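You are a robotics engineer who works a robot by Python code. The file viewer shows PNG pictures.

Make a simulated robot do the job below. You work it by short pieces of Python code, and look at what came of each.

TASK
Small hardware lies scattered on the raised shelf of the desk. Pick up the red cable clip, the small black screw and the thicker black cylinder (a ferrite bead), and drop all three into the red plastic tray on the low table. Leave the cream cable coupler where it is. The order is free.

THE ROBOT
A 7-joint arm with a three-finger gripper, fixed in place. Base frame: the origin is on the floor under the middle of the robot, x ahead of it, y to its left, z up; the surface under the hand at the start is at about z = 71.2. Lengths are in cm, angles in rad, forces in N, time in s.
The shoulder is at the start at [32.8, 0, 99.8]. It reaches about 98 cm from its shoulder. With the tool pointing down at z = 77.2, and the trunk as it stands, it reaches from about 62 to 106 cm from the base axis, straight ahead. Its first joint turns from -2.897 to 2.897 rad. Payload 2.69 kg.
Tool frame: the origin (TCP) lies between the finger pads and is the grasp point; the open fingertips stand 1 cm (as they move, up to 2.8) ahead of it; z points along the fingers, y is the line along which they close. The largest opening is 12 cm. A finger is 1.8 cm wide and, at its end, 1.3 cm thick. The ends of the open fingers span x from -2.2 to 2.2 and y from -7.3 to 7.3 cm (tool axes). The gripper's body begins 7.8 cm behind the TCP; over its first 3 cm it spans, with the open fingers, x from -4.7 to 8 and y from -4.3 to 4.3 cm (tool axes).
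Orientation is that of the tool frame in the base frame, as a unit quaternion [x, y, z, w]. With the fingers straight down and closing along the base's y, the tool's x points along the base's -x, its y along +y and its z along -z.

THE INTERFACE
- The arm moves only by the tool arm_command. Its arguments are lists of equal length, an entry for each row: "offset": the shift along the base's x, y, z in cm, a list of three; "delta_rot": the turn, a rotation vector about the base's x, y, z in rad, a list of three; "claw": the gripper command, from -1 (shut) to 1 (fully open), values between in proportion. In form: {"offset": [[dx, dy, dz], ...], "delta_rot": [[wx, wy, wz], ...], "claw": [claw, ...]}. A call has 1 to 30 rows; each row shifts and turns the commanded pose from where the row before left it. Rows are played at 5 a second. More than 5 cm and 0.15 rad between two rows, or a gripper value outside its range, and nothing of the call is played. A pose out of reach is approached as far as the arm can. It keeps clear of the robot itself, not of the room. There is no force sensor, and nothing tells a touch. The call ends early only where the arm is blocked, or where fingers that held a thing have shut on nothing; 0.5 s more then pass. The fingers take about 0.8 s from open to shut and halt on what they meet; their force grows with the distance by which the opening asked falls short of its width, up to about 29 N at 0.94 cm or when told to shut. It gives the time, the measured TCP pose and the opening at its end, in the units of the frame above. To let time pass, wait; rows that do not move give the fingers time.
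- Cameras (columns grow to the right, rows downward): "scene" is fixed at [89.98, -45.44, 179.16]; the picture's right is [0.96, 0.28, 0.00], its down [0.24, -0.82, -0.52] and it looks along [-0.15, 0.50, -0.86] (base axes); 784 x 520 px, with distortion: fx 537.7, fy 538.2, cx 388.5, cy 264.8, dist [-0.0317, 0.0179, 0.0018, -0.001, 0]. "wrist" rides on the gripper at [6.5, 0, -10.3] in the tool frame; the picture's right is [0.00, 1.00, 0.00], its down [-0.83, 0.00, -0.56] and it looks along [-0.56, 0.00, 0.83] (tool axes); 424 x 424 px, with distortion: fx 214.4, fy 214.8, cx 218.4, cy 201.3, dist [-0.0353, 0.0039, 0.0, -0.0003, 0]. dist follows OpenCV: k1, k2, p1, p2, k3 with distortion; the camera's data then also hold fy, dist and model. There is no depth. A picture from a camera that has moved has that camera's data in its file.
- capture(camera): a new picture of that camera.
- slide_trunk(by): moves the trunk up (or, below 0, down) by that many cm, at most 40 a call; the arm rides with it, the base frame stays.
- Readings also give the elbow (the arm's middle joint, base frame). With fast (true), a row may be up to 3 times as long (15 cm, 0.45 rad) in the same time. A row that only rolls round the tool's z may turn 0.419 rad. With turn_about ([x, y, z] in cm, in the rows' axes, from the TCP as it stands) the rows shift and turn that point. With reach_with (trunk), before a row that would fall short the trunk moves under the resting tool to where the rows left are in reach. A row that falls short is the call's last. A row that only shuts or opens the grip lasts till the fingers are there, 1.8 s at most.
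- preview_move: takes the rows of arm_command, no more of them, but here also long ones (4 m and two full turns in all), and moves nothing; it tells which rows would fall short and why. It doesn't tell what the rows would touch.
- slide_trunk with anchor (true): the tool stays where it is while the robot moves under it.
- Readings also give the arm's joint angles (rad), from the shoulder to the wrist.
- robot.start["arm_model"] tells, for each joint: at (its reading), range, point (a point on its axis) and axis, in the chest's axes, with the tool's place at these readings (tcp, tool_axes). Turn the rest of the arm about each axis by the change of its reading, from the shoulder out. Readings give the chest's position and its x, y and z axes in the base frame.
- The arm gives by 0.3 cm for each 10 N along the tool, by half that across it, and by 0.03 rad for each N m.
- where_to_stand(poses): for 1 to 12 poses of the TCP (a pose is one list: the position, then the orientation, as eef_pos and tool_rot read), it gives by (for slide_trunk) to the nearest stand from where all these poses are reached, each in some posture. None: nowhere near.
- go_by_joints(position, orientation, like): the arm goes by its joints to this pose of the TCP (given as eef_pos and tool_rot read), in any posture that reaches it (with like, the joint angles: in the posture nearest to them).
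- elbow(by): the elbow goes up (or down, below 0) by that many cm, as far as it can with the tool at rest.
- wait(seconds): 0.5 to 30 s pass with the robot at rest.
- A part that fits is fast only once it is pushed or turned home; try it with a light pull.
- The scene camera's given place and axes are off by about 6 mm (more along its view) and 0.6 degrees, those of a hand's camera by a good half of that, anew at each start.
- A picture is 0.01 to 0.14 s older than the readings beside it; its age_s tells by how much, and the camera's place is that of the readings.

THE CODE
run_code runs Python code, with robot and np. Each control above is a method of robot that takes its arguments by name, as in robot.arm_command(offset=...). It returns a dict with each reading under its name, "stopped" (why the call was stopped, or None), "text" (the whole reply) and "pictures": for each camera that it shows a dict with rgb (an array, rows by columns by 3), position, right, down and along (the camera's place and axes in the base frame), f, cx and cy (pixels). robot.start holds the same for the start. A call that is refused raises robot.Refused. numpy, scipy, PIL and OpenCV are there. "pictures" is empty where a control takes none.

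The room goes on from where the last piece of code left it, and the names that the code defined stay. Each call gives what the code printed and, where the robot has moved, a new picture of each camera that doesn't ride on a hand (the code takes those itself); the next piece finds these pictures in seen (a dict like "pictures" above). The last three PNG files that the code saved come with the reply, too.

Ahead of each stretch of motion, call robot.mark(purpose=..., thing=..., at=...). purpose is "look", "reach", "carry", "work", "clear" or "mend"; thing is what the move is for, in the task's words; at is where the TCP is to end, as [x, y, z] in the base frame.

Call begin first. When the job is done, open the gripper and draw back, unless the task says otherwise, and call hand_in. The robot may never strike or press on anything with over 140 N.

Request:
begin()

```text
The code runs in /workdir/runs/start0.
time: 0.0
eef_pos: [43.38, -26.63, 113.73]
tool_rot: [0.0, 1.0, -0.001, 0.0]
finger_gap: 12.02
joint angles: [0.675, -0.29, -0.387, 1.979, -0.11, 1.433, -1.033]
elbow: [25.99, 3.76, 138.16]
trunk travel left (down, up): [-29.4, 29.2]
chest position: [32.78, 0.02, 99.72]
chest axes: [[1.0, -0.0004, -0.0008], [0.0004, 1.0, 0.0001], [0.0008, -0.0001, 1.0]]
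at 0 s; pictures: scene
```

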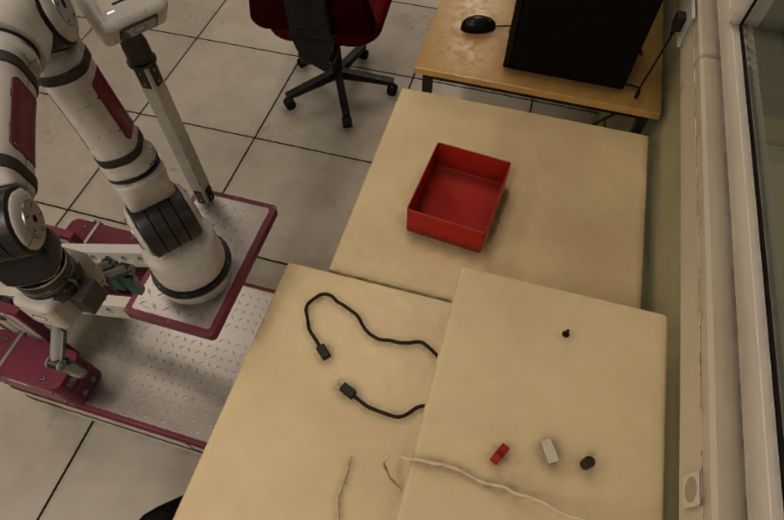

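```python
import numpy as np, cv2
from PIL import Image
print({k:(v if k!='pictures' else None) for k,v in robot.start.items()})
s=robot.capture(camera='scene'); w=robot.capture(camera='wrist')
S=s['pictures']['scene']; W=w['pictures']['wrist']
print({k:v for k,v in S.items() if k!='rgb'}); print({k:v for k,v in W.items() if k!='rgb'})
Image.fromarray(S['rgb']).resize((1568,1040),Image.LANCZOS).save('s.png')
Image.fromarray(S['rgb'][300:500,460:660]).resize((1000,1000),Image.BICUBIC).save('sc.png')
Image.fromarray(W['rgb']).resize((848,848),Image.LANCZOS).save('w.png')
```

```text
{'stopped': None, 'text': 'time: 0.0\neef_pos: [43.38, -26.63, 113.73]\ntool_rot: [0.0, 1.0, -0.001, 0.0]\nfinger_gap: 12.02\njoint angles: [0.675, -0.29, -0.387, 1.979, -0.11, 1.433, -1.033]\nelbow: [25.99, 3.76, 138.16]\ntrunk travel left (down, up): [-29.4, 29.2]\nchest position: [32.78, 0.02, 99.72]\nchest axes: [[1.0, -0.0004, -0.0008], [0.0004, 1.0, 0.0001], [0.0008, -0.0001, 1.0]]', 'time': 0.0, 'eef_pos': [43.38, -26.63, 113.73], 'tool_rot': [0.0, 1.0, -0.001, 0.0], 'finger_gap': 12.02, 'joint angles': [0.675, -0.29, -0.387, 1.979, -0.11, 1.433, -1.033], 'elbow': [25.99, 3.76, 138.16], 'trunk travel left (down, up)': [-29.4, 29.2], 'chest position': [32.78, 0.02, 99.72], 'chest axes': [[1.0, -0.0004, -0.0008], [0.0004, 1.0, 0.0001], [0.0008, -0.0001, 1.0]], 'pictures': None, 'arm_model': {'at': [0.67597, -0.28938, -0.38816, 1.97851, -0.10926, 1.43292, -1.03411], 'range': [[-2.86234, 2.86234], [-1.46608, 2.05949], [-2.56563, 2.56563], [0.03491, 2.56563], [-2.86234, 2.86234], [-2.00713, 2.00713], [-3.00197, 3.00197]], 'point': [[-0.07, 0.01, -15.63], [-0.08, 0.01, 0.15], [-2.71, 2.11, 11.42], [-7.09, 3.74, 38.75], [-1.55, -6.41, 41.02], [10.42, -26.54, 37.78], [10.43, -26.54, 30.78]], 'axis':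 [[0.0008, -0.0001, -1.0], [0.6257, 0.7801, 0.0004], [-0.2234, 0.1787, 0.9582], [0.8621, 0.495, 0.1087], [0.5062, -0.8515, -0.137], [0.8596, 0.5109, 0.0007], [0.0009, 0.0, -1.0]], 'slides': [False, False, False, False, False, False, False], 'tcp': [10.44, -26.54, 14.24], 'tool_axes': [[-1.0, 0.0004, -0.0009], [0.0004, 1.0, 0.0], [0.0009, 0.0, -1.0]]}}
{'position': array([ 89.98, -45.44, 179.16]), 'right': array([0.9593, 0.2823, 0.    ]), 'down': array([ 0.2416, -0.8211, -0.5172]), 'along': array([-0.146 ,  0.4962, -0.8559]), 'f': 537.7, 'cx': 388.5, 'cy': 264.8, 'fy': 538.2, 'dist': array([-0.0317,  0.0179,  0.0018, -0.001 ,  0.    ]), 'model': 'radial', 'age_s': 0.087}
{'position': array([ 36.94, -26.61, 124.07]), 'right': array([-4.9e-03,  1.0e+00,  6.0e-04]), 'down': array([0.8317, 0.0038, 0.5551]), 'along': array([ 0.5551,  0.0032, -0.8317]), 'f': 214.4, 'cx': 218.4, 'cy': 201.3, 'fy': 214.8, 'dist': array([-0.0353,  0.0039,  0.    , -0.0003,  0.    ]), 'model': 'radial', 'age_s': 0.081}
at 0 s; pictures: s.png, sc.png, w.png
```

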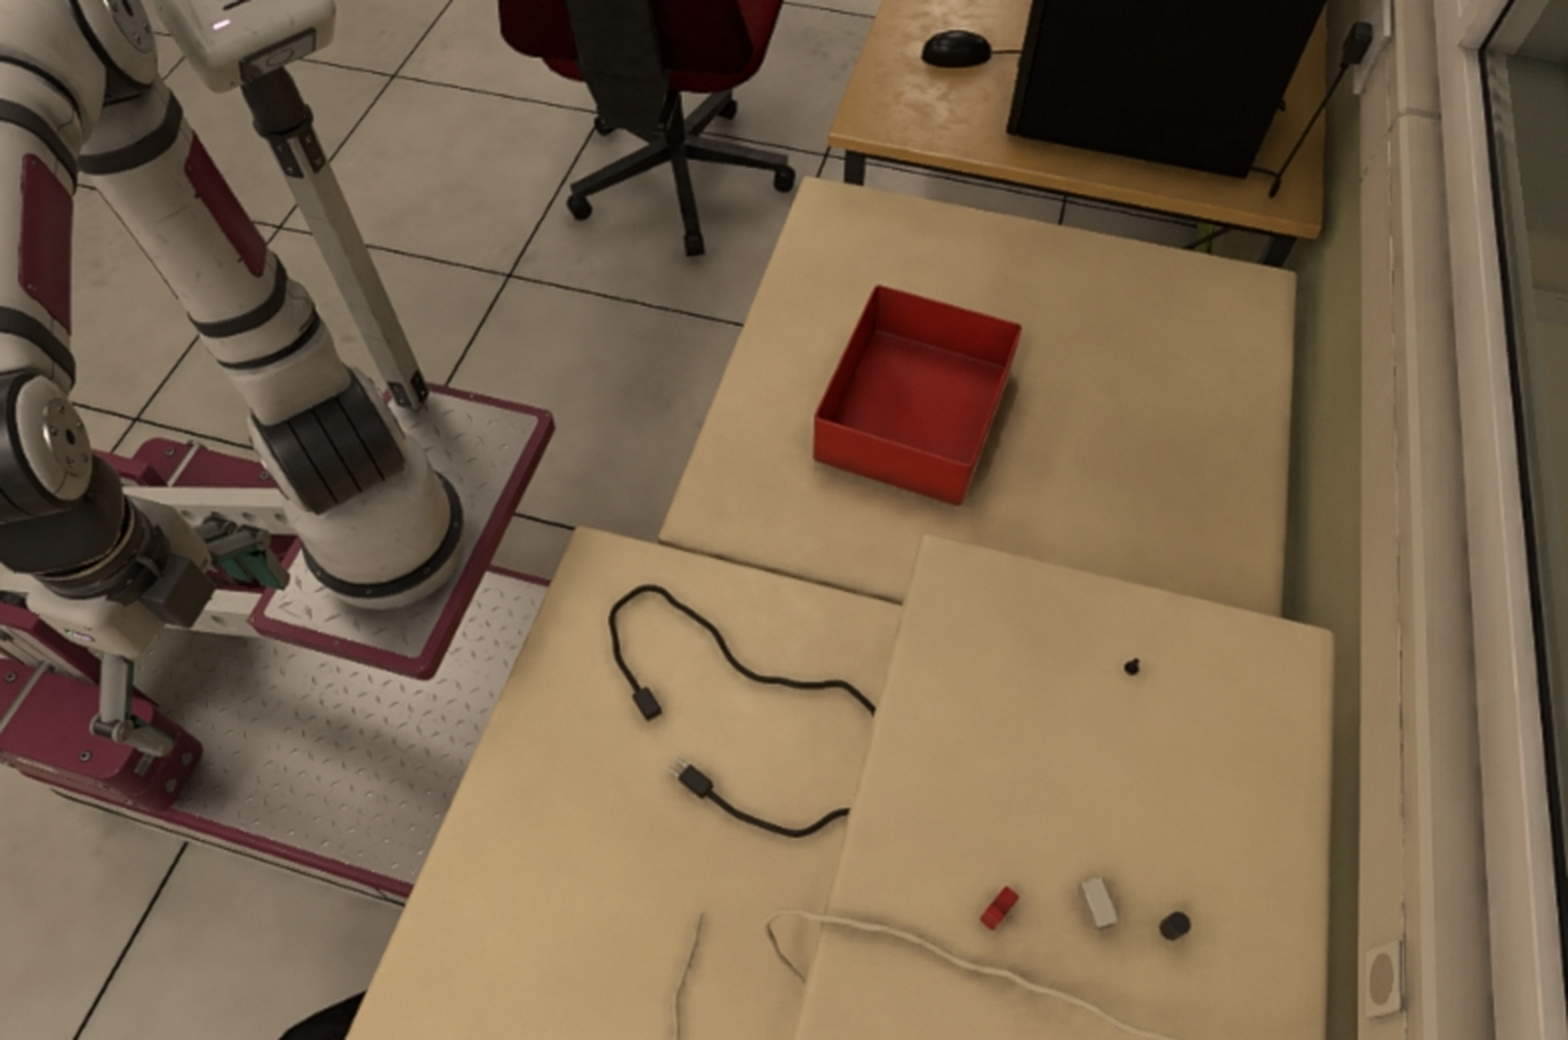

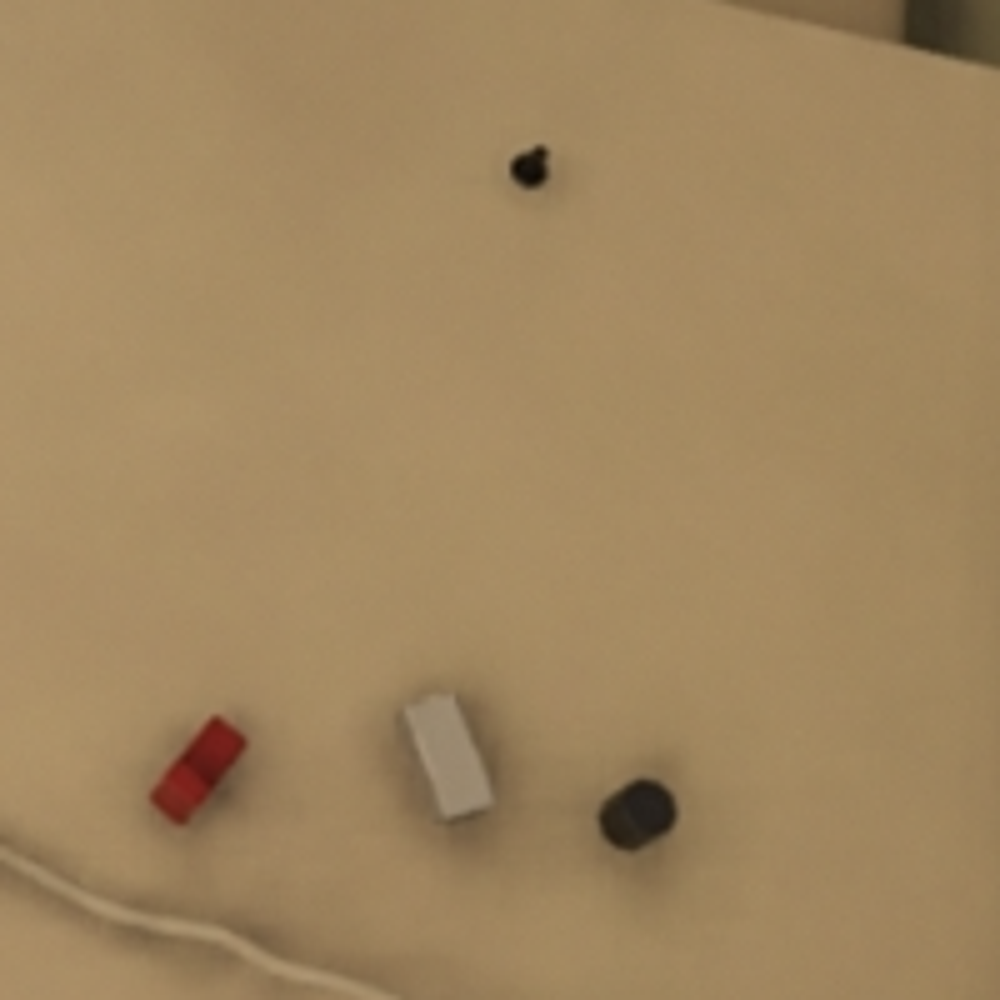

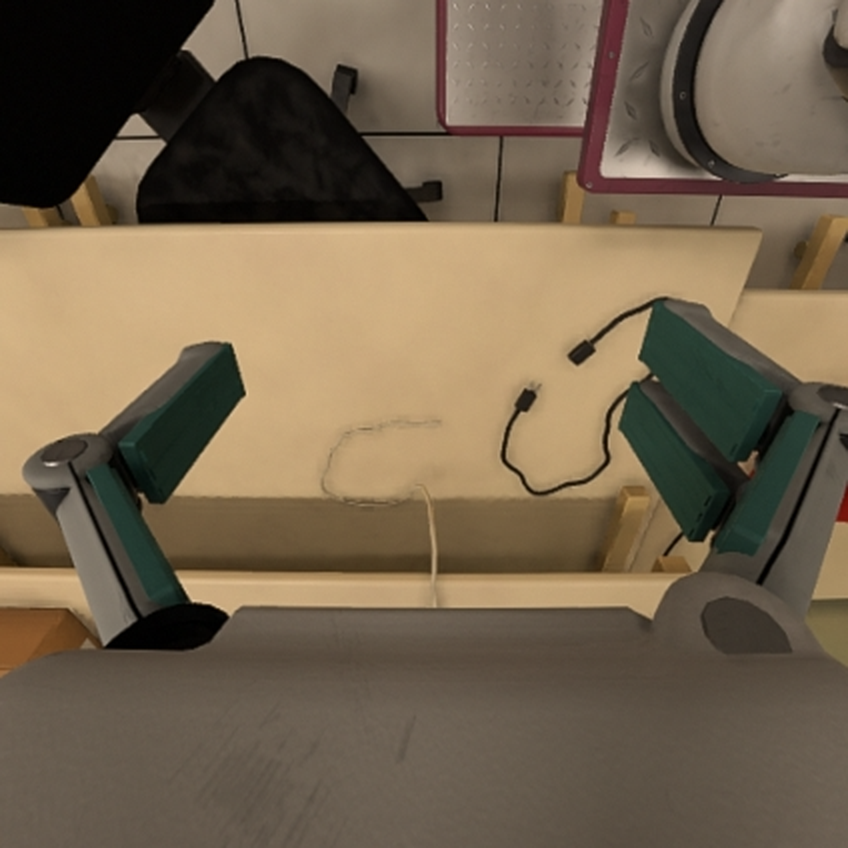

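```python
from scipy.spatial.transform import Rotation as Rot
def ray(P,u,v):
    K=np.array([[P['f'],0,P['cx']],[0,P['fy'],P['cy']],[0,0,1.]])
    n=cv2.undistortPoints(np.array([[[u,v]]],float),K,np.array(P['dist'],float))[0,0]
    d=n[0]*np.array(P['right'])+n[1]*np.array(P['down'])+np.array(P['along'])
    return np.array(P['position'],float),d/np.linalg.norm(d)
def atz(P,u,v,z):
    o,d=ray(P,u,v); return o+d*(z-o[2])/d[2]
def proj(P,X):
    K=np.array([[P['f'],0,P['cx']],[0,P['fy'],P['cy']],[0,0,1.]])
    X=np.atleast_2d(X)-np.array(P['position']); c=np.stack([X@P['right'],X@P['down'],X@P['along']],1)
    return cv2.projectPoints(c.astype(float),np.zeros(3),np.zeros(3),K,np.array(P['dist'],float))[0][:,0]
def tri(obs):
    A=np.zeros((3,3));b=np.zeros(3);rs=[ray(*o) for o in obs]
    for o,d in rs:
        M=np.eye(3)-np.outer(d,d);A+=M;b+=M@o
    X=np.linalg.solve(A,b)
    return X,[round(float(np.linalg.norm(np.cross(X-o,d))),2) for o,d in rs]
np.set_printoptions(precision=2,suppress=True)
S0,W0=S,W
print('plug1',tri([(S,323.5,351.5),(W,290.5,176)]))
print('plug2',tri([(S,347.5,390),(W,262.5,200)]))
print('desk corner',tri([(S,288.5,264),(W,380,114.5)]))
print('cable at shelf edge',tri([(S,412,459),(W,217.5,288)]))
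for z in (80,85,90,95,100):
    print(z,'edge',atz(S,462,268,z),atz(S,400,515,z),atz(W,215,286,z),atz(W,215,293,z))
    print('   ',[atz(S,*p,z) for p in [(499.5,453.5),(549,451),(587,462.5),(565.5,333.5),(667,316)]])
Image.fromarray(W['rgb'][220:330,120:424]).resize((1520,550),Image.BICUBIC).save('w.png')
```

```text
plug1 (array([64.09, -6.74, 70.4 ]), [0.48, 0.48])
plug2 (array([ 71.9 , -13.61,  70.8 ]), [0.34, 0.34])
desk corner (array([47.78, 12.66, 69.08]), [0.76, 0.76])
cable at shelf edge (array([ 88.59, -26.84,  88.91]), [0.27, 0.27])
80 edge [88.44 15.74 80.  ] [ 88.85 -34.66  80.  ] [100.7  -27.42  80.  ] [104.73 -27.43  80.  ]
    [array([103.16, -20.03,  80.  ]), array([111.62, -17.12,  80.  ]), array([118.4 , -17.22,  80.  ]), array([111.71,   6.66,  80.  ]), array([131.42,  16.49,  80.  ])]
85 edge [88.52 12.66 85.  ] [ 88.91 -35.21  85.  ] [ 93.47 -27.32  85.  ] [ 97.04 -27.34  85.  ]
    [array([102.5 , -21.31,  85.  ]), array([110.53, -18.55,  85.  ]), array([116.97, -18.64,  85.  ]), array([110.61,   4.04,  85.  ]), array([129.33,  13.37,  85.  ])]
90 edge [88.6   9.57 90.  ] [ 88.97 -35.75  90.  ] [ 86.23 -27.23  90.  ] [ 89.35 -27.25  90.  ]
    [array([101.83, -22.59,  90.  ]), array([109.44, -19.98,  90.  ]), array([115.53, -20.07,  90.  ]), array([109.52,   1.41,  90.  ]), array([127.24,  10.24,  90.  ])]
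95 edge [88.68  6.49 95.  ] [ 89.02 -36.29  95.  ] [ 79.   -27.14  95.  ] [ 81.66 -27.15  95.  ]
    [array([101.17, -23.87,  95.  ]), array([108.35, -21.41,  95.  ]), array([114.1 , -21.49,  95.  ]), array([108.42,  -1.22,  95.  ]), array([125.15,   7.12,  95.  ])]
100 edge [ 88.75   3.4  100.  ] [ 89.08 -36.84 100.  ] [ 71.77 -27.05 100.  ] [ 73.97 -27.06 100.  ]
    [array([100.5 , -25.15, 100.  ]), array([107.25, -22.84, 100.  ]), array([112.67, -22.91, 100.  ]), array([107.33,  -3.85, 100.  ]), array([123.06,   4.  , 100.  ])]
at 0 s; pictures: w.png
```

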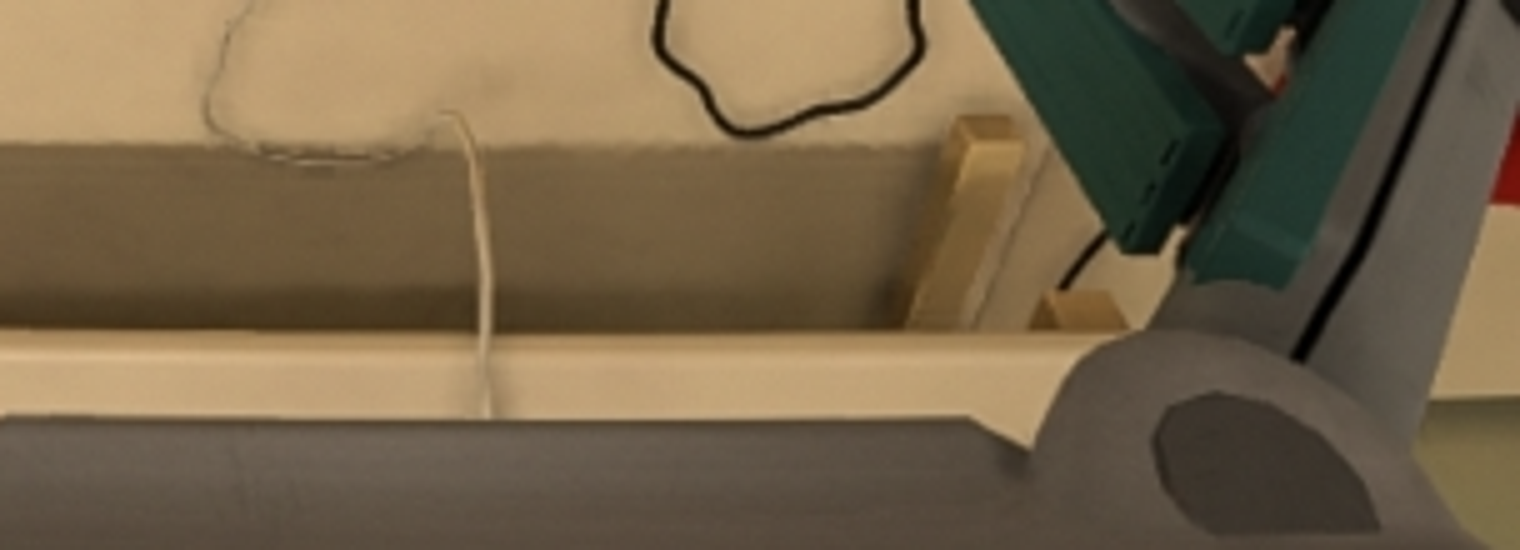

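```python
for z in (45,50,55,60,65):
    print(z,atz(S,402,89,z),atz(S,331,268,z),atz(W,400,147,z))
    print('   tray base',atz(S,407.5,229.5,z),atz(S,480.5,252,z))
R0=Rot.from_quat([0,1,0,0])
def ori(yaw,tilt=0,az=0):
    # roll about vertical by yaw (deg), then lean the fingers toward azimuth az by tilt
    a=np.radians(az); ax=np.array([np.sin(a),-np.cos(a),0])
    return Rot.from_rotvec(ax*np.radians(tilt))*Rot.from_euler('z',yaw,degrees=True)*R0
print(ori(180,30,0).as_matrix())
for name,p in [('clip',[101.8,-22.6,91.5]),('bead',[115.5,-20.1,91.5]),('screw',[109.5,1.4,91.5])]:
    az=np.degrees(np.arctan2(p[1],p[0]-32.8))
    for t in (0,10,20,30,40):
        r=robot.where_to_stand(poses=[p+list(ori(az,t,az).as_quat())])
        print(name,t,r['text'].replace('\n',' | '))
```

```text
45 [ 50.67 105.7   45.  ] [51.38 26.59 45.  ] [64.08 44.16 45.  ]
   tray base [69.1  45.98 45.  ] [91.99 44.29 45.  ]
50 [ 52.14 100.06  50.  ] [52.82 23.9  50.  ] [62.36 39.68 50.  ]
   tray base [69.88 42.57 50.  ] [91.91 40.94 50.  ]
55 [53.6  94.43 55.  ] [54.25 21.22 55.  ] [60.64 35.21 55.  ]
   tray base [70.65 39.16 55.  ] [91.84 37.6  55.  ]
60 [55.07 88.8  60.  ] [55.69 18.53 60.  ] [58.93 30.73 60.  ]
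   tray base [71.43 35.75 60.  ] [91.76 34.25 60.  ]
65 [56.53 83.17 65.  ] [57.13 15.85 65.  ] [57.21 26.26 65.  ]
   tray base [72.21 32.35 65.  ] [91.69 30.91 65.  ]
[[ 0.87 -0.    0.5 ]
 [-0.   -1.    0.  ]
 [ 0.5  -0.   -0.87]]
clip 0 by: None
clip 10 by: 0.0
clip 20 by: 0.0
clip 30 by: 0.0
clip 40 by: 0.0
bead 0 by: None
bead 10 by: None
bead 20 by: None
bead 30 by: None
bead 40 by: -10.0
screw 0 by: None
screw 10 by: None
screw 20 by: 0.0
screw 30 by: 0.0
screw 40 by: 0.0
at 0 s; pictures: scene
```

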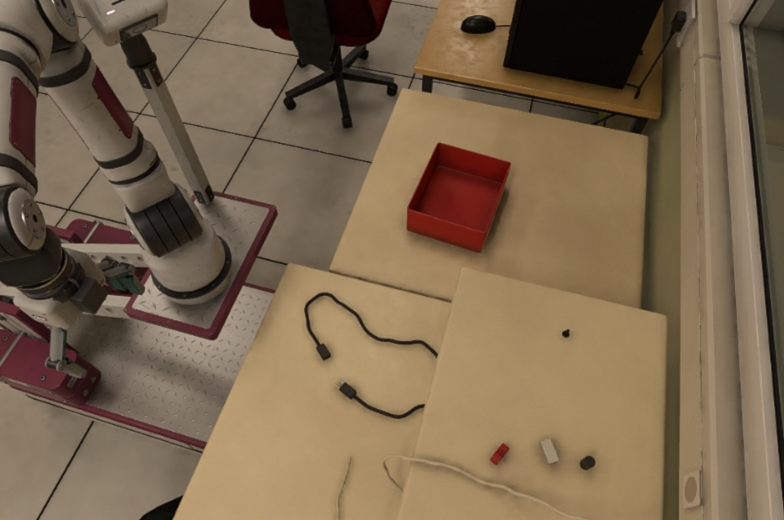

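```python
AM=robot.start['arm_model']
def fk(q,chest=np.array([32.78,0.02,99.72])):
    Rm=np.eye(3);t=np.zeros(3);pts=[]
    for i in range(7):
        p=np.array(AM['point'][i]);a=np.array(AM['axis'][i]);a=a/np.linalg.norm(a)
        pts.append(Rm@p+t+chest)
        Ri=Rot.from_rotvec(a*(q[i]-AM['at'][i])).as_matrix()
        t=t+Rm@(p-Ri@p);Rm=Rm@Ri
    return Rm@np.array(AM['tcp'])+t+chest,Rot.from_matrix(Rm@np.array(AM['tool_axes']).T),np.array(pts)
for q4 in (0.035,0.1,0.2,0.3,0.4,0.5,0.6,0.8):
    q=list(AM['at']);q[3]=q4;p=fk(q)[2];print(q4,np.linalg.norm(p[5]-p[1]))
cur=robot.start
def prev(wps,st=None):
    st=st or cur
    p=np.array(st['eef_pos']);R=Rot.from_quat(st['tool_rot']);o=[];d=[]
    for P,Q in wps:
        o.append((np.array(P)-p).tolist());d.append((Q*R.inv()).as_rotvec().tolist());p=np.array(P);R=Q
    return robot.preview_move(offset=o,delta_rot=d,claw=[0]*len(o))
for t in (30,35,40,45,50):
    for yaw in (-14,166):
        r=prev([([75,-24,108],ori(yaw/2,t/2,-14)),([115.5,-20.1,91.5],ori(yaw,t,-14))])
        print(t,yaw,r['text'].replace('\n',' | '))
```

```text
0.035 74.12176492651973
0.1 74.29127311477987
0.2 74.39934835762563
0.3 74.32211971503172
0.4 74.0597822680658
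0.5 73.61299875042359
0.6 72.9828980875611
0.8 71.17957614065432
30 -14 every row is in reach
30 166 every row is in reach
35 -14 every row is in reach
35 166 every row is in reach
40 -14 every row is in reach
40 166 every row is in reach
45 -14 every row is in reach
45 166 every row is in reach
50 -14 every row is in reach
50 166 every row is in reach
at 0 s; pictures: scene
```

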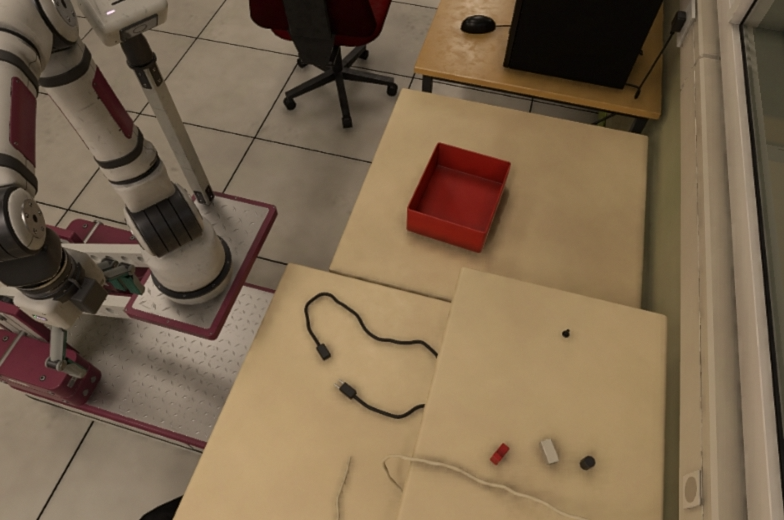

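```python
for x in (102,104,105,106,107,108,109,110):
    r=prev([([75,-14,108],ori(0)),([x,1.4,92.5],ori(0))])
    r2=robot.where_to_stand(poses=[[x,1.4,92.5]+list(ori(0).as_quat())])
    print(x,r['text'].replace('\n',' | '),'||',r2['text'])
for z in (70,72,74,76):
    print(z,[atz(S,*p,z) for p in [(407.5,208),(486.5,232.5),(510.5,162.5),(439,143)]])
```

```text
102 every row is in reach || by: None
104 every row is in reach || by: None
105 every row is in reach || by: None
106 would fall short: row 2 (row 2: the arm is stretched; short by 0.5 cm and 0.0 rad; the last pose is in reach with the trunk moved by -5.0 cm; with reach_with the robot looks for a place from which the rows are in reach) || by: None
107 would fall short: row 2 (row 2: the arm is stretched; short by 1.8 cm and 0.0 rad; no clear posture reaches the last pose from here; it does with the tool turned by [0.367, -0.367, 0.0] rad about the base axes; with reach_with the robot looks for a place from which the rows are in reach) || by: None
108 would fall short: row 2 (row 2: the arm is stretched; short by 3.2 cm and 0.0 rad; no clear posture reaches the last pose from here; it does with the tool turned by [0.367, -0.367, 0.0] rad about the base axes; with reach_with the robot looks for a place from which the rows are in reach) || by: None
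109 would fall short: row 2 (row 2: the arm is stretched; short by 4.4 cm and 0.0 rad; no clear posture reaches the last pose from here; it does with the tool turned by [0.0, -0.524, 0.0] rad about the base axes; with reach_with the robot looks for a place from which the rows are in reach) || by: None
110 would fall short: row 2 (row 2: the arm is stretched; short by 5.7 cm and 0.0 rad; no clear posture reaches the last pose from here; it does with the tool turned by [0.0, -0.524, 0.0] rad about the base axes; with reach_with the robot looks for a place from which the rows are in reach) || by: None
70 [array([71.24, 35.34, 70.  ]), array([91.92, 33.6 , 70.  ]), array([93.79, 57.98, 70.  ]), array([73.65, 59.4 , 70.  ])]
72 [array([71.58, 33.86, 72.  ]), array([91.88, 32.15, 72.  ]), array([93.72, 56.09, 72.  ]), array([73.95, 57.48, 72.  ])]
74 [array([71.92, 32.38, 74.  ]), array([91.85, 30.7 , 74.  ]), array([93.65, 54.19, 74.  ]), array([74.25, 55.56, 74.  ])]
76 [array([72.27, 30.9 , 76.  ]), array([91.81, 29.25, 76.  ]), array([93.58, 52.3 , 76.  ]), array([74.55, 53.64, 76.  ])]
at 0 s; pictures: scene
```

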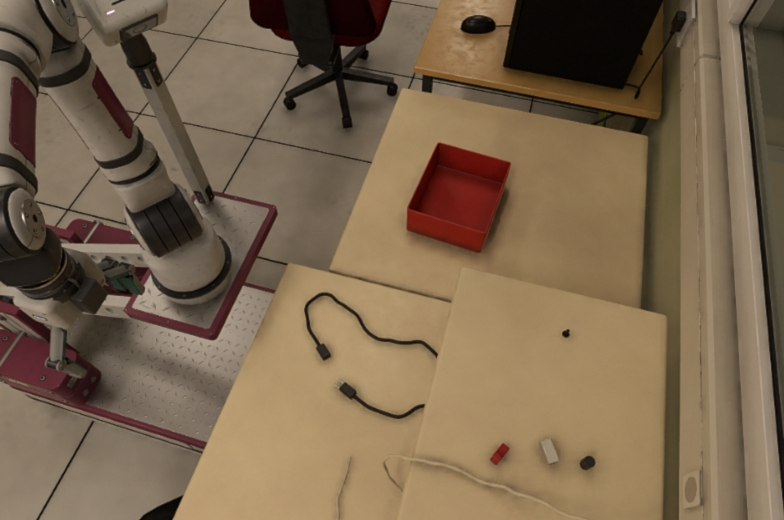

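```python
from scipy.interpolate import PchipInterpolator
from scipy.spatial.transform import Slerp
cmd={'p':np.array(cur['eef_pos']),'R':Rot.from_quat(cur['tool_rot']),'g':12.0}
def claw(g): return float(np.clip(g/6-1,-1,1))
def plan(wps,v=4.0,w=0.12,nmin=3):
    P=np.array([cmd['p']]+[np.array(x[0],float) for x in wps]);Rs=Rot.concatenate([cmd['R']]+[x[1] for x in wps]);G=[cmd['g']]+[x[2] for x in wps]
    seg=[max(np.linalg.norm(P[i+1]-P[i])/v,(Rs[i+1]*Rs[i].inv()).magnitude()/w,0.05) for i in range(len(wps))]
    s=np.r_[0,np.cumsum(seg)];fp=PchipInterpolator(s,P);fr=Slerp(s,Rs)
    n=max(nmin,int(np.ceil(s[-1]))+2)
    while True:
        k=np.arange(n);wt=np.minimum(1,np.minimum((k+1)/3,(n-k)/3.5));t=np.clip(np.r_[0,np.cumsum(wt)]/wt.sum()*s[-1],0,s[-1])
        pp=fp(t);rr=fr(t);o=np.diff(pp,axis=0);d=(rr[1:]*rr[:-1].inv()).as_rotvec()
        if np.linalg.norm(o,axis=1).max()<4.9 and np.linalg.norm(d,axis=1).max()<0.147:break
        n+=1
    return dict(offset=o.tolist(),delta_rot=d.tolist(),claw=[claw(g) for g in np.interp(t[1:],s,G)])
def move(wps,**k):
    global cur
    rows=plan(wps,**k);assert len(rows['claw'])<=30,len(rows['claw'])
    pv=robot.preview_move(**rows)['text']
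    assert 'every row is in reach' in pv,pv
    cur=robot.arm_command(**rows)
    cmd.update(p=np.array(wps[-1][0],float),R=wps[-1][1],g=wps[-1][2])
    print(len(rows['claw']),'rows',cur['text'].replace('\n',' | '))
    print('err',np.array(cur['eef_pos'])-cmd['p'],np.degrees((Rot.from_quat(cur['tool_rot'])*cmd['R'].inv()).as_rotvec()),cur['stopped'])
    return cur
def wrist(fn='w.png'):
    P=robot.capture(camera='wrist')['pictures']['wrist'];P=dict(P);P['st']=cur
    Image.fromarray(P['rgb']).resize((1272,1272),Image.BICUBIC).save(fn);return P
def crop(P,u,v,h,fn,sc=None):
    u0,v0=int(u-h),int(v-h);sc=sc or int(1000/(2*h))
    Image.fromarray(P['rgb']).crop((u0,v0,u0+2*h,v0+2*h)).resize((2*h*sc,2*h*sc),Image.BICUBIC).save(fn);print(fn,'origin',u0,v0,'scale',sc)
robot.mark(purpose='reach',thing='red cable clip',at=[101.8,-22.6,92.5])
move([([94,-23.2,102],ori(58,5,-20),5.0)])
W1=wrist()
```

```text
16 rows time: 3.7 | eef_pos: [94.17, -23.1, 101.56] | tool_rot: [-0.484, 0.874, -0.032, 0.027] | finger_gap: 5.17 | joint angles: [0.344, 0.714, -0.031, 1.012, 0.021, 1.33, -1.382] | elbow: [59.49, -9.66, 126.99] | joints allow a turn about the tool's z of: [4.712, -1.745] | trunk travel left (down, up): [-29.4, 29.2] | chest position: [32.83, 0.02, 99.7] | chest axes: [[1.0, 0.0, -0.0013], [0.0, 1.0, 0.0002], [0.0013, -0.0002, 1.0]]
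err [ 0.17  0.1  -0.44] [ 0.    0.21 -0.05] None
at 4 s; pictures: scene, w.png
```

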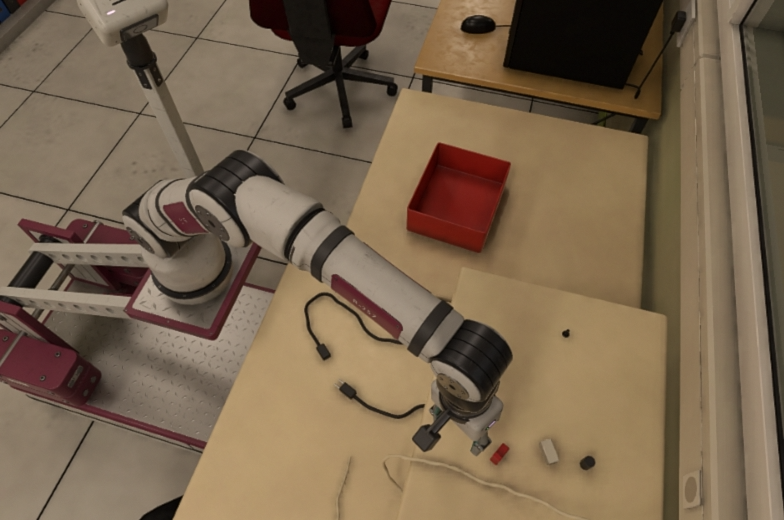

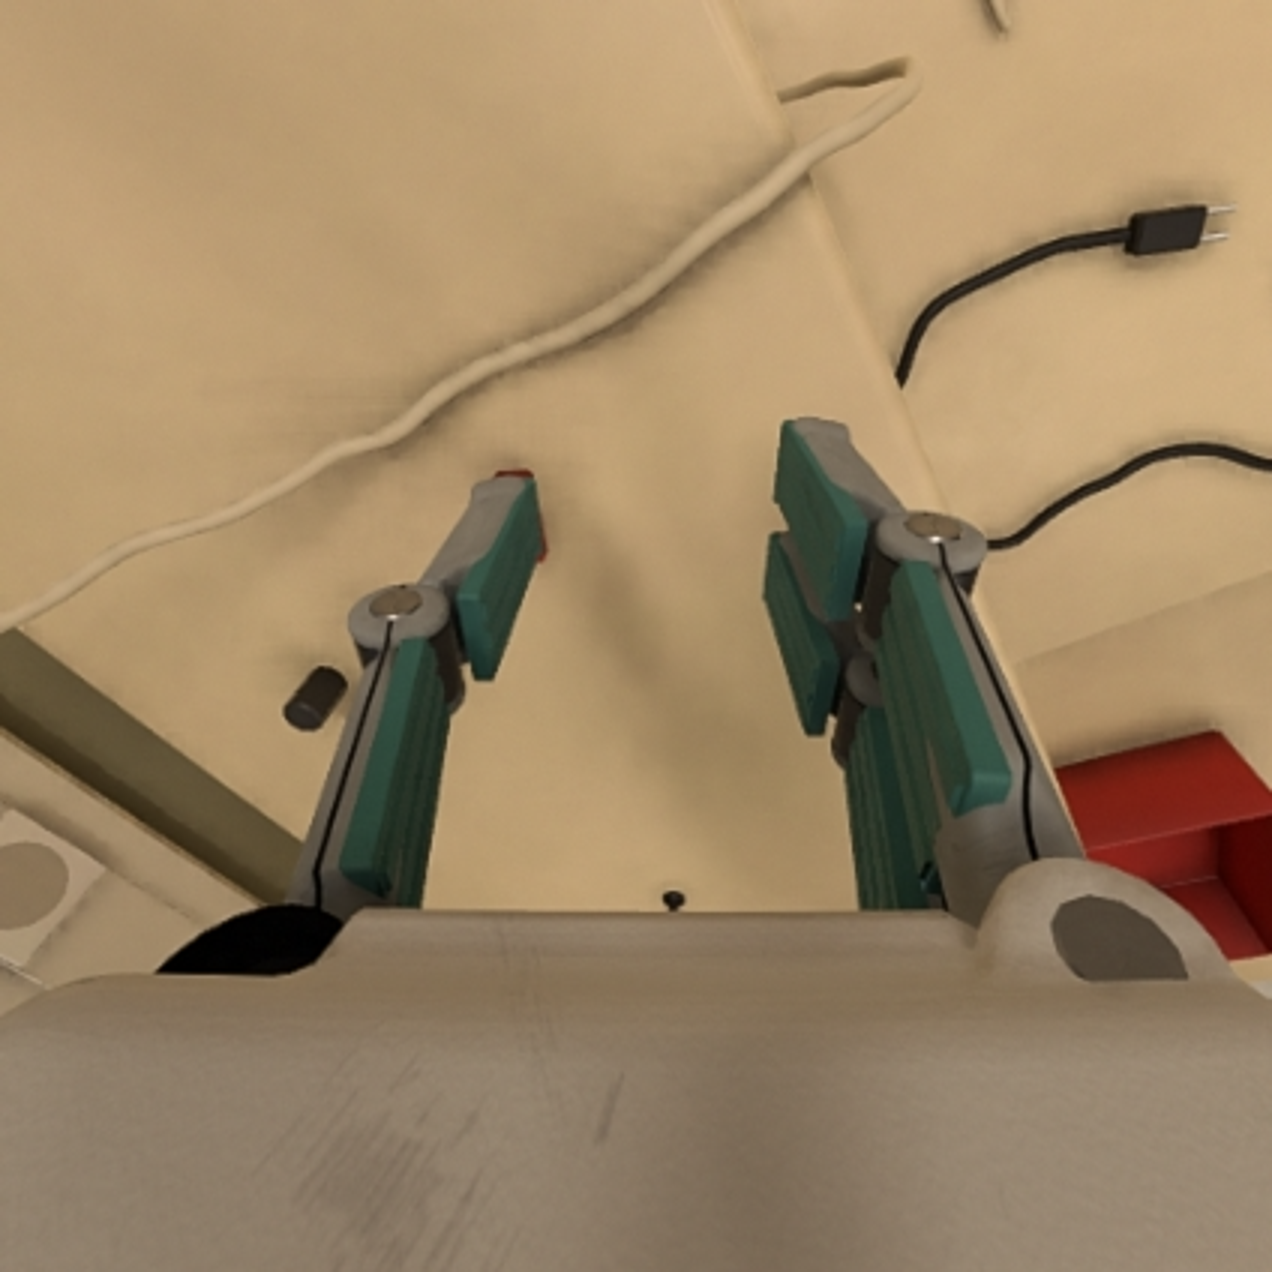

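```python
print('bead',tri([(S0,587.2,462.4),(W1,316/3-.33,698/3-.33)]))
print('bead top',tri([(S0,589.3,461.1),(W1,304/3-.33,714/3-.33)]))
print('screw head',tri([(S0,565.4,333.5),(W1,673.5/3-.33,898/3-.33)]))
print('plug2',tri([(S0,347.5,390),(W1,1166/3,230/3)]),tri([(W0,262.5,200),(W1,1166/3,230/3)]))
print('tray base',tri([(S0,480.5,252),(W1,1218/3,730/3)]))
print('cam in scene',proj(S0,W1['position']))
def totool(P,X):
    st=P['st'];return Rot.from_quat(st['tool_rot']).inv().apply(np.array(X)-st['eef_pos'])
def toolray_y(P,u,v,y):
    o,d=ray(P,u,v);o2=totool(P,o);d2=totool(P,o+d)-o2;return o2+d2*(y-o2[1])/d2[1]
for u,v,y in [(535,480,-2.58),(541,547,-2.58),(783,422,2.58),(773,498,2.58),(770,535,2.58),(763,596,2.58)]:
    print(toolray_y(W1,u/3-.33,v/3-.33,y))
crop(W1,218,190,70,'a.png');crop(W1,105,232,25,'b.png');crop(W1,224,298,15,'c.png')
```

```text
bead (array([115.01, -20.56,  91.94]), [0.03, 0.03])
bead top (array([115.  , -20.57,  92.97]), [0.03, 0.03])
screw head (array([109.2 ,   0.92,  91.05]), [0.1, 0.1])
plug2 (array([ 72.5 , -14.85,  74.26]), [0.12, 0.12]) (array([ 71.32, -13.65,  71.73]), [0.15, 0.15])
tray base (array([85.48,  9.35, 89.37]), [7.27, 7.27])
cam in scene [[428.27 434.15]]
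[ 1.4  -2.58  1.65]
[-0.07 -2.58  1.54]
[2.07 2.58 3.28]
[0.22 2.58 3.45]
[-0.68  2.58  3.31]
[-2.42  2.58  3.31]
a.png origin 148 120 scale 7
b.png origin 80 207 scale 20
c.png origin 209 283 scale 33
at 4 s; pictures: a.png, b.png, c.png
```

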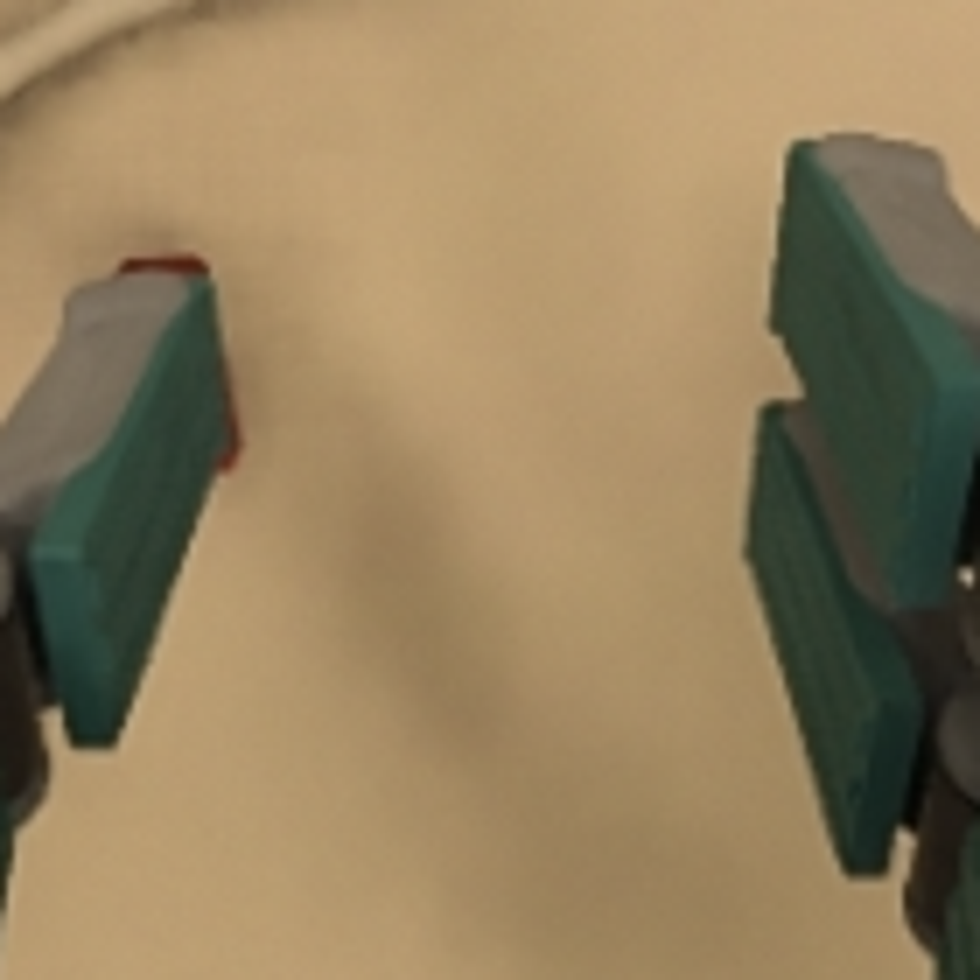

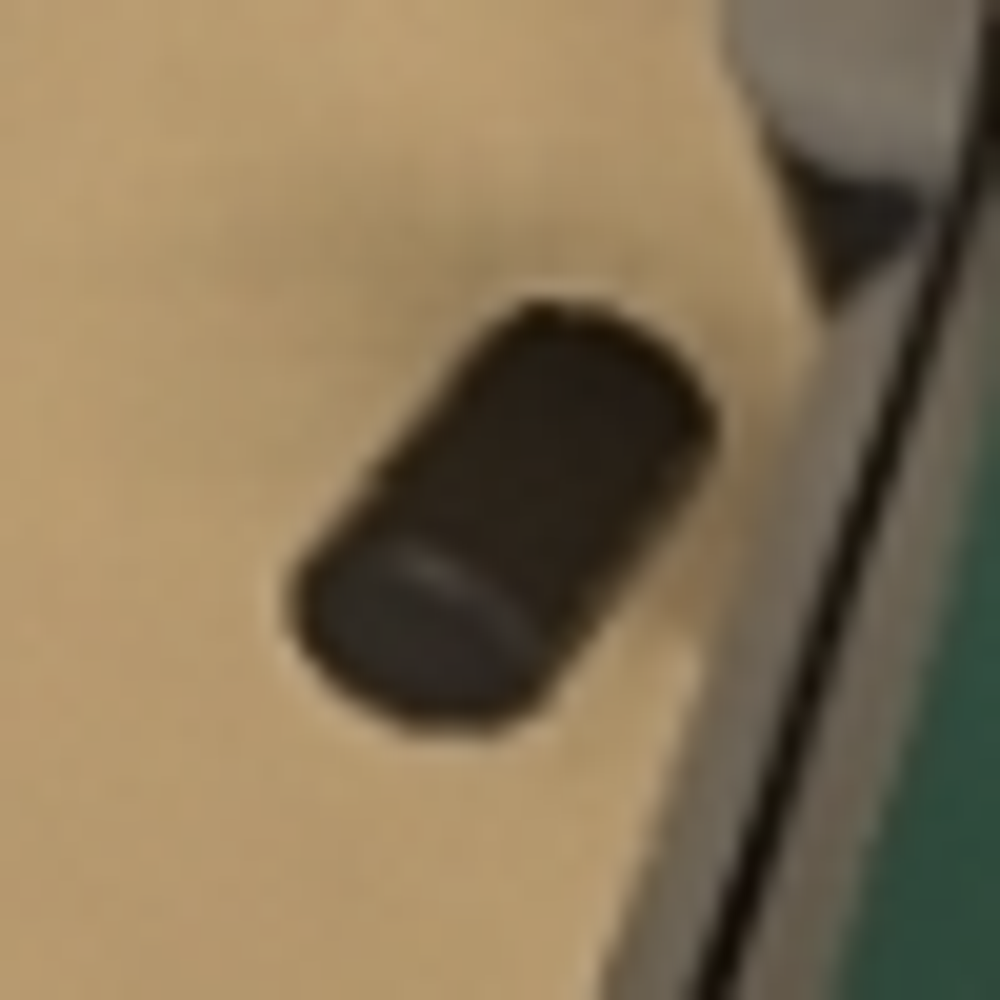

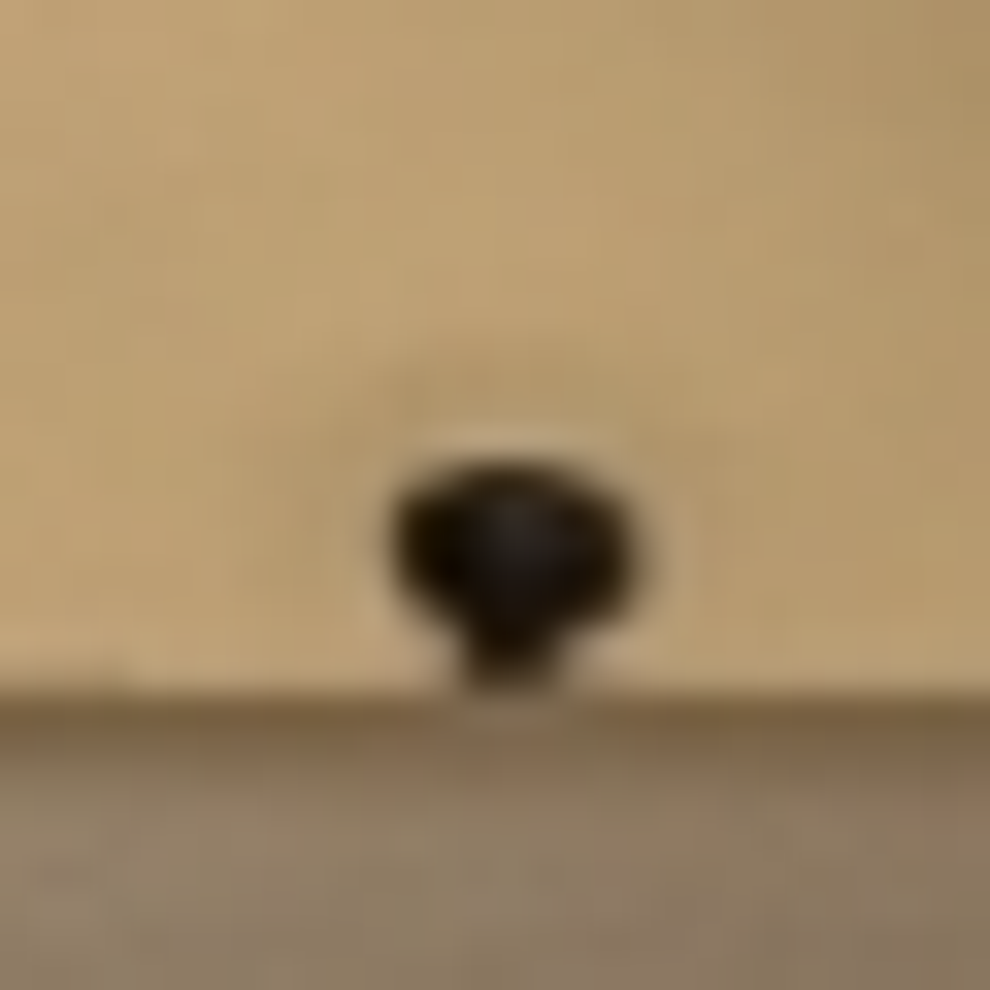

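```python
print(atz(S0,499.3,453.4,91.3), atz(W1,171.3,157,90.7), atz(W1,181.5,185,90.9))
def sync(): cmd.update(p=np.array(cur['eef_pos']),R=Rot.from_quat(cur['tool_rot']))
sync()
move([([101.1,-22.7,97.4],ori(68,5,-22),4.0)],v=3)
W2=wrist();crop(W2,218,170,60,'a.png')
```

```text
[101.63 -22.92  91.3 ] [100.73 -24.17  90.7 ] [101.77 -20.91  90.9 ]
5 rows time: 6.0 | eef_pos: [100.83, -22.81, 97.96] | tool_rot: [-0.56, 0.827, -0.035, 0.027] | finger_gap: 3.97 | joint angles: [0.325, 0.99, 0.009, 0.59, -0.005, 1.475, -1.51] | elbow: [65.82, -11.16, 118.21] | joints allow a turn about the tool's z of: [4.712, -1.571] | trunk travel left (down, up): [-29.4, 29.2] | chest position: [32.85, -0.03, 99.61] | chest axes: [[1.0, 0.0, -0.0014], [0.0, 1.0, 0.0003], [0.0014, -0.0003, 1.0]]
err [-0.27 -0.11  0.56] [ 0.27 -0.17  0.22] None
a.png origin 158 110 scale 8
at 6 s; pictures: scene, w.png, a.png
```

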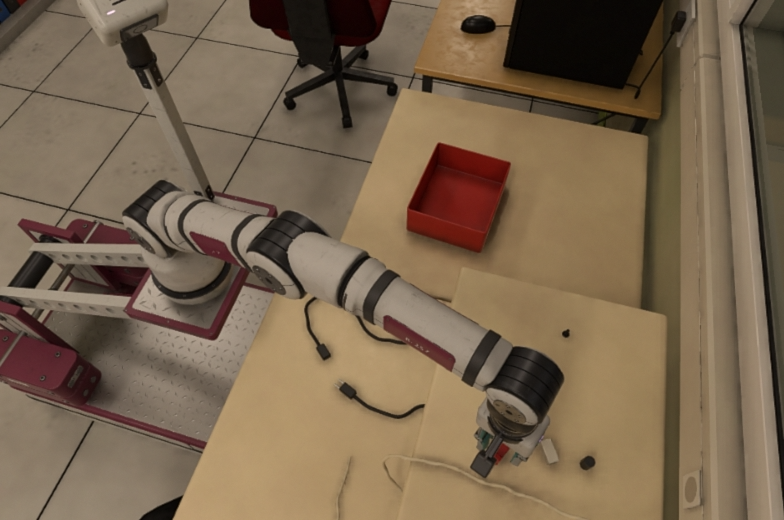

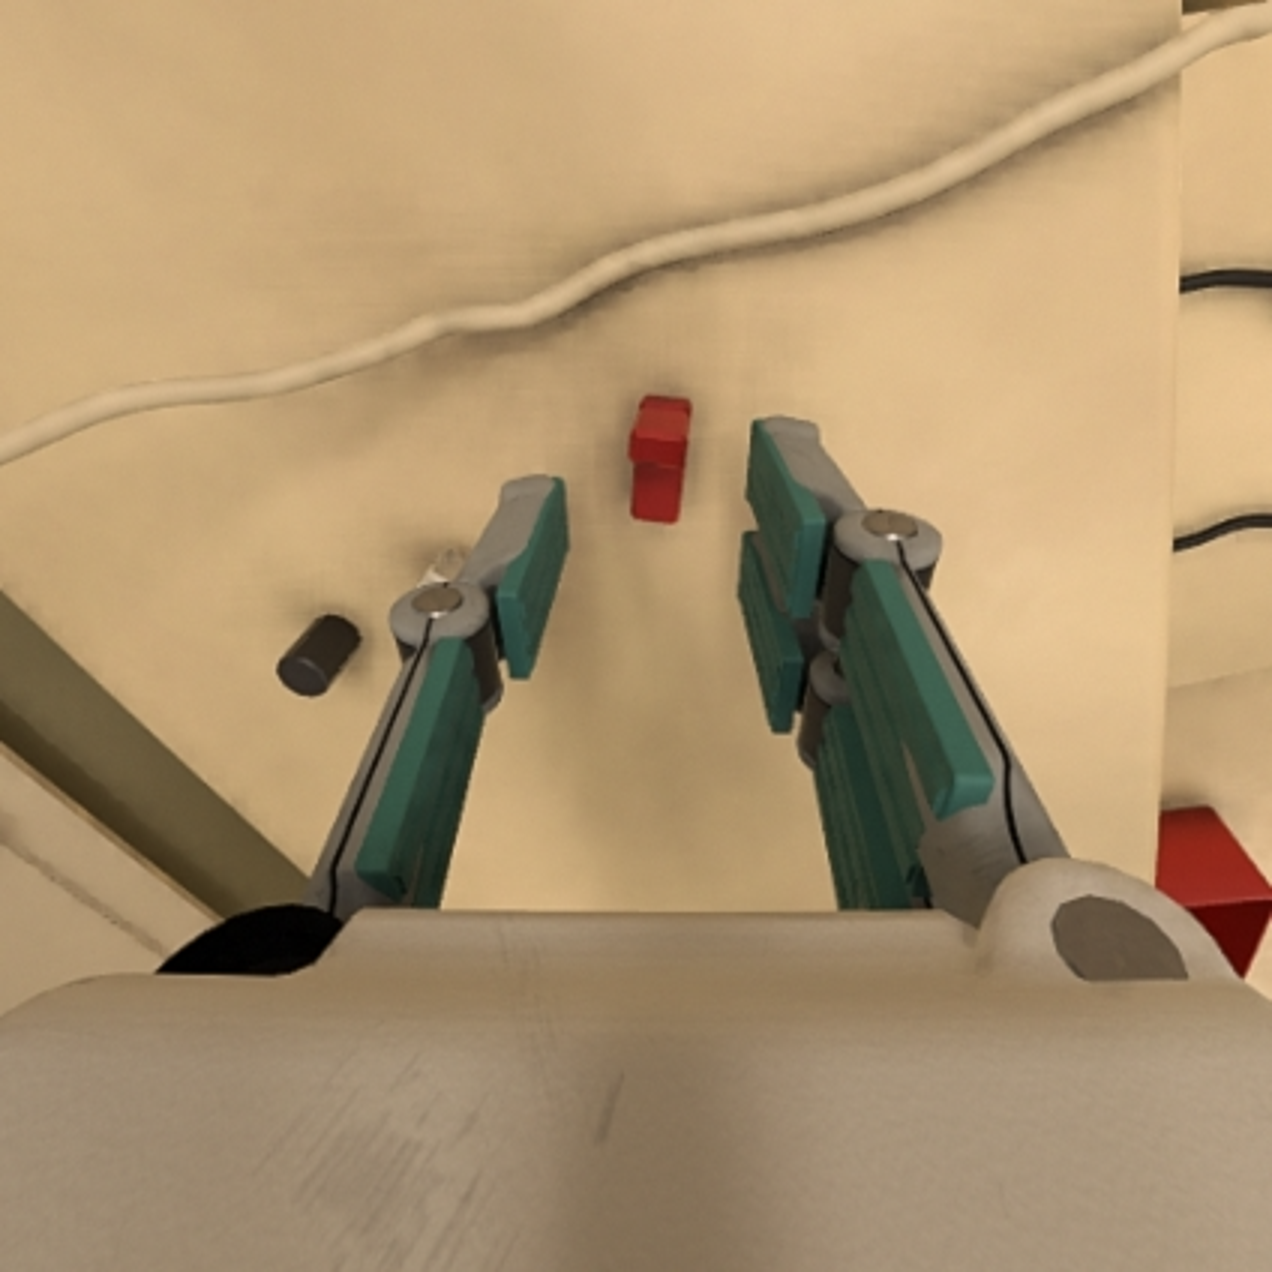

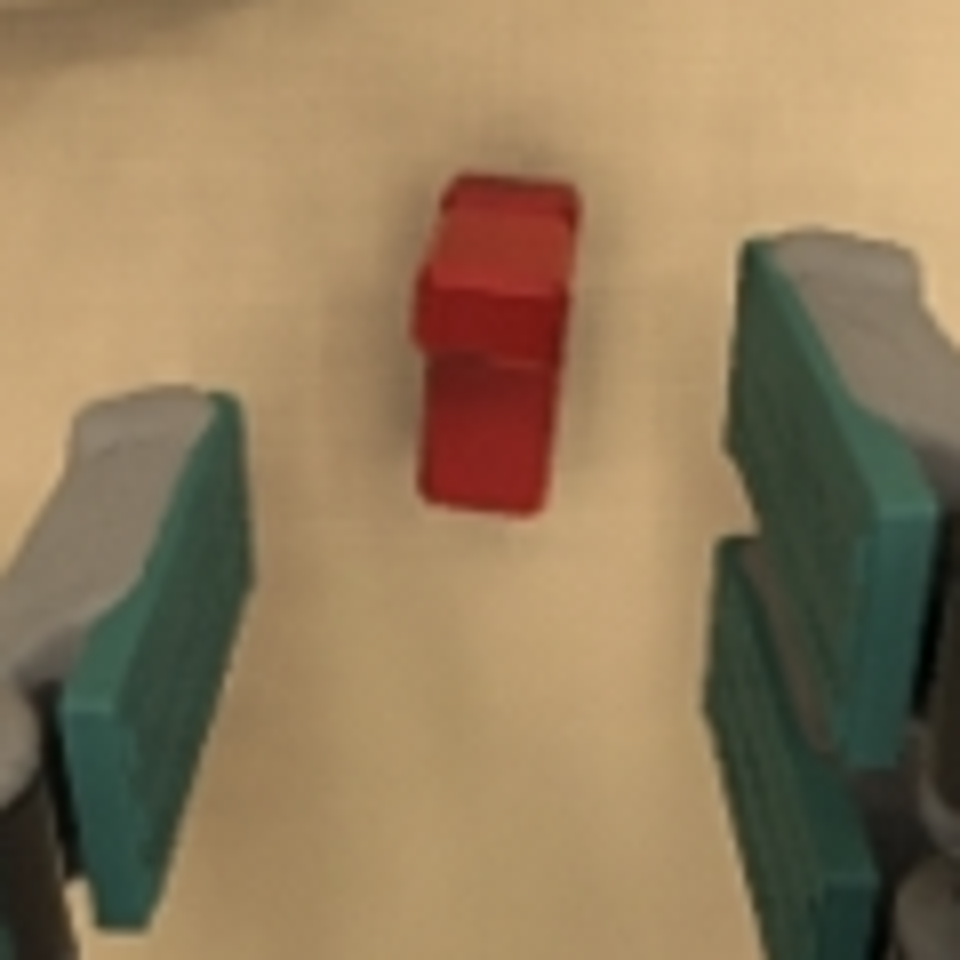

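```python
c=robot.capture(camera='wrist');print(c['text'],c.keys())
W0['st']=robot.start
for P in (W0,W1,W2):
    R=Rot.from_quat(P['st']['tool_rot'])
    print(totool(P,P['position']),[np.round(R.inv().apply(P[k]),4).tolist() for k in ('right','down','along')],P['age_s'])
crop(S0,499,453,16,'a.png',30);crop(W1,174,172,22,'b.png',22);crop(W2,107,218,22,'c.png',22)
```

```text
taken dict_keys(['stopped', 'text', 'taken', 'pictures'])
[  6.44  -0.   -10.34] [[0.0049, 1.0, -0.0026], [-0.8317, 0.0027, -0.5551], [-0.5551, 0.0049, 0.8317]] 0.081
[  6.47  -0.17 -10.41] [[0.0045, 0.9999, 0.0006], [-0.8311, 0.004, -0.5561], [-0.5561, 0.0021, 0.8312]] 0.091
[  6.48  -0.11 -10.21] [[0.0021, 1.0001, -0.003], [-0.8314, 0.0002, -0.5556], [-0.5557, 0.0037, 0.8314]] 0.091
a.png origin 483 437 scale 30
b.png origin 152 150 scale 22
c.png origin 85 196 scale 22
at 6 s; pictures: a.png, b.png, c.png
```

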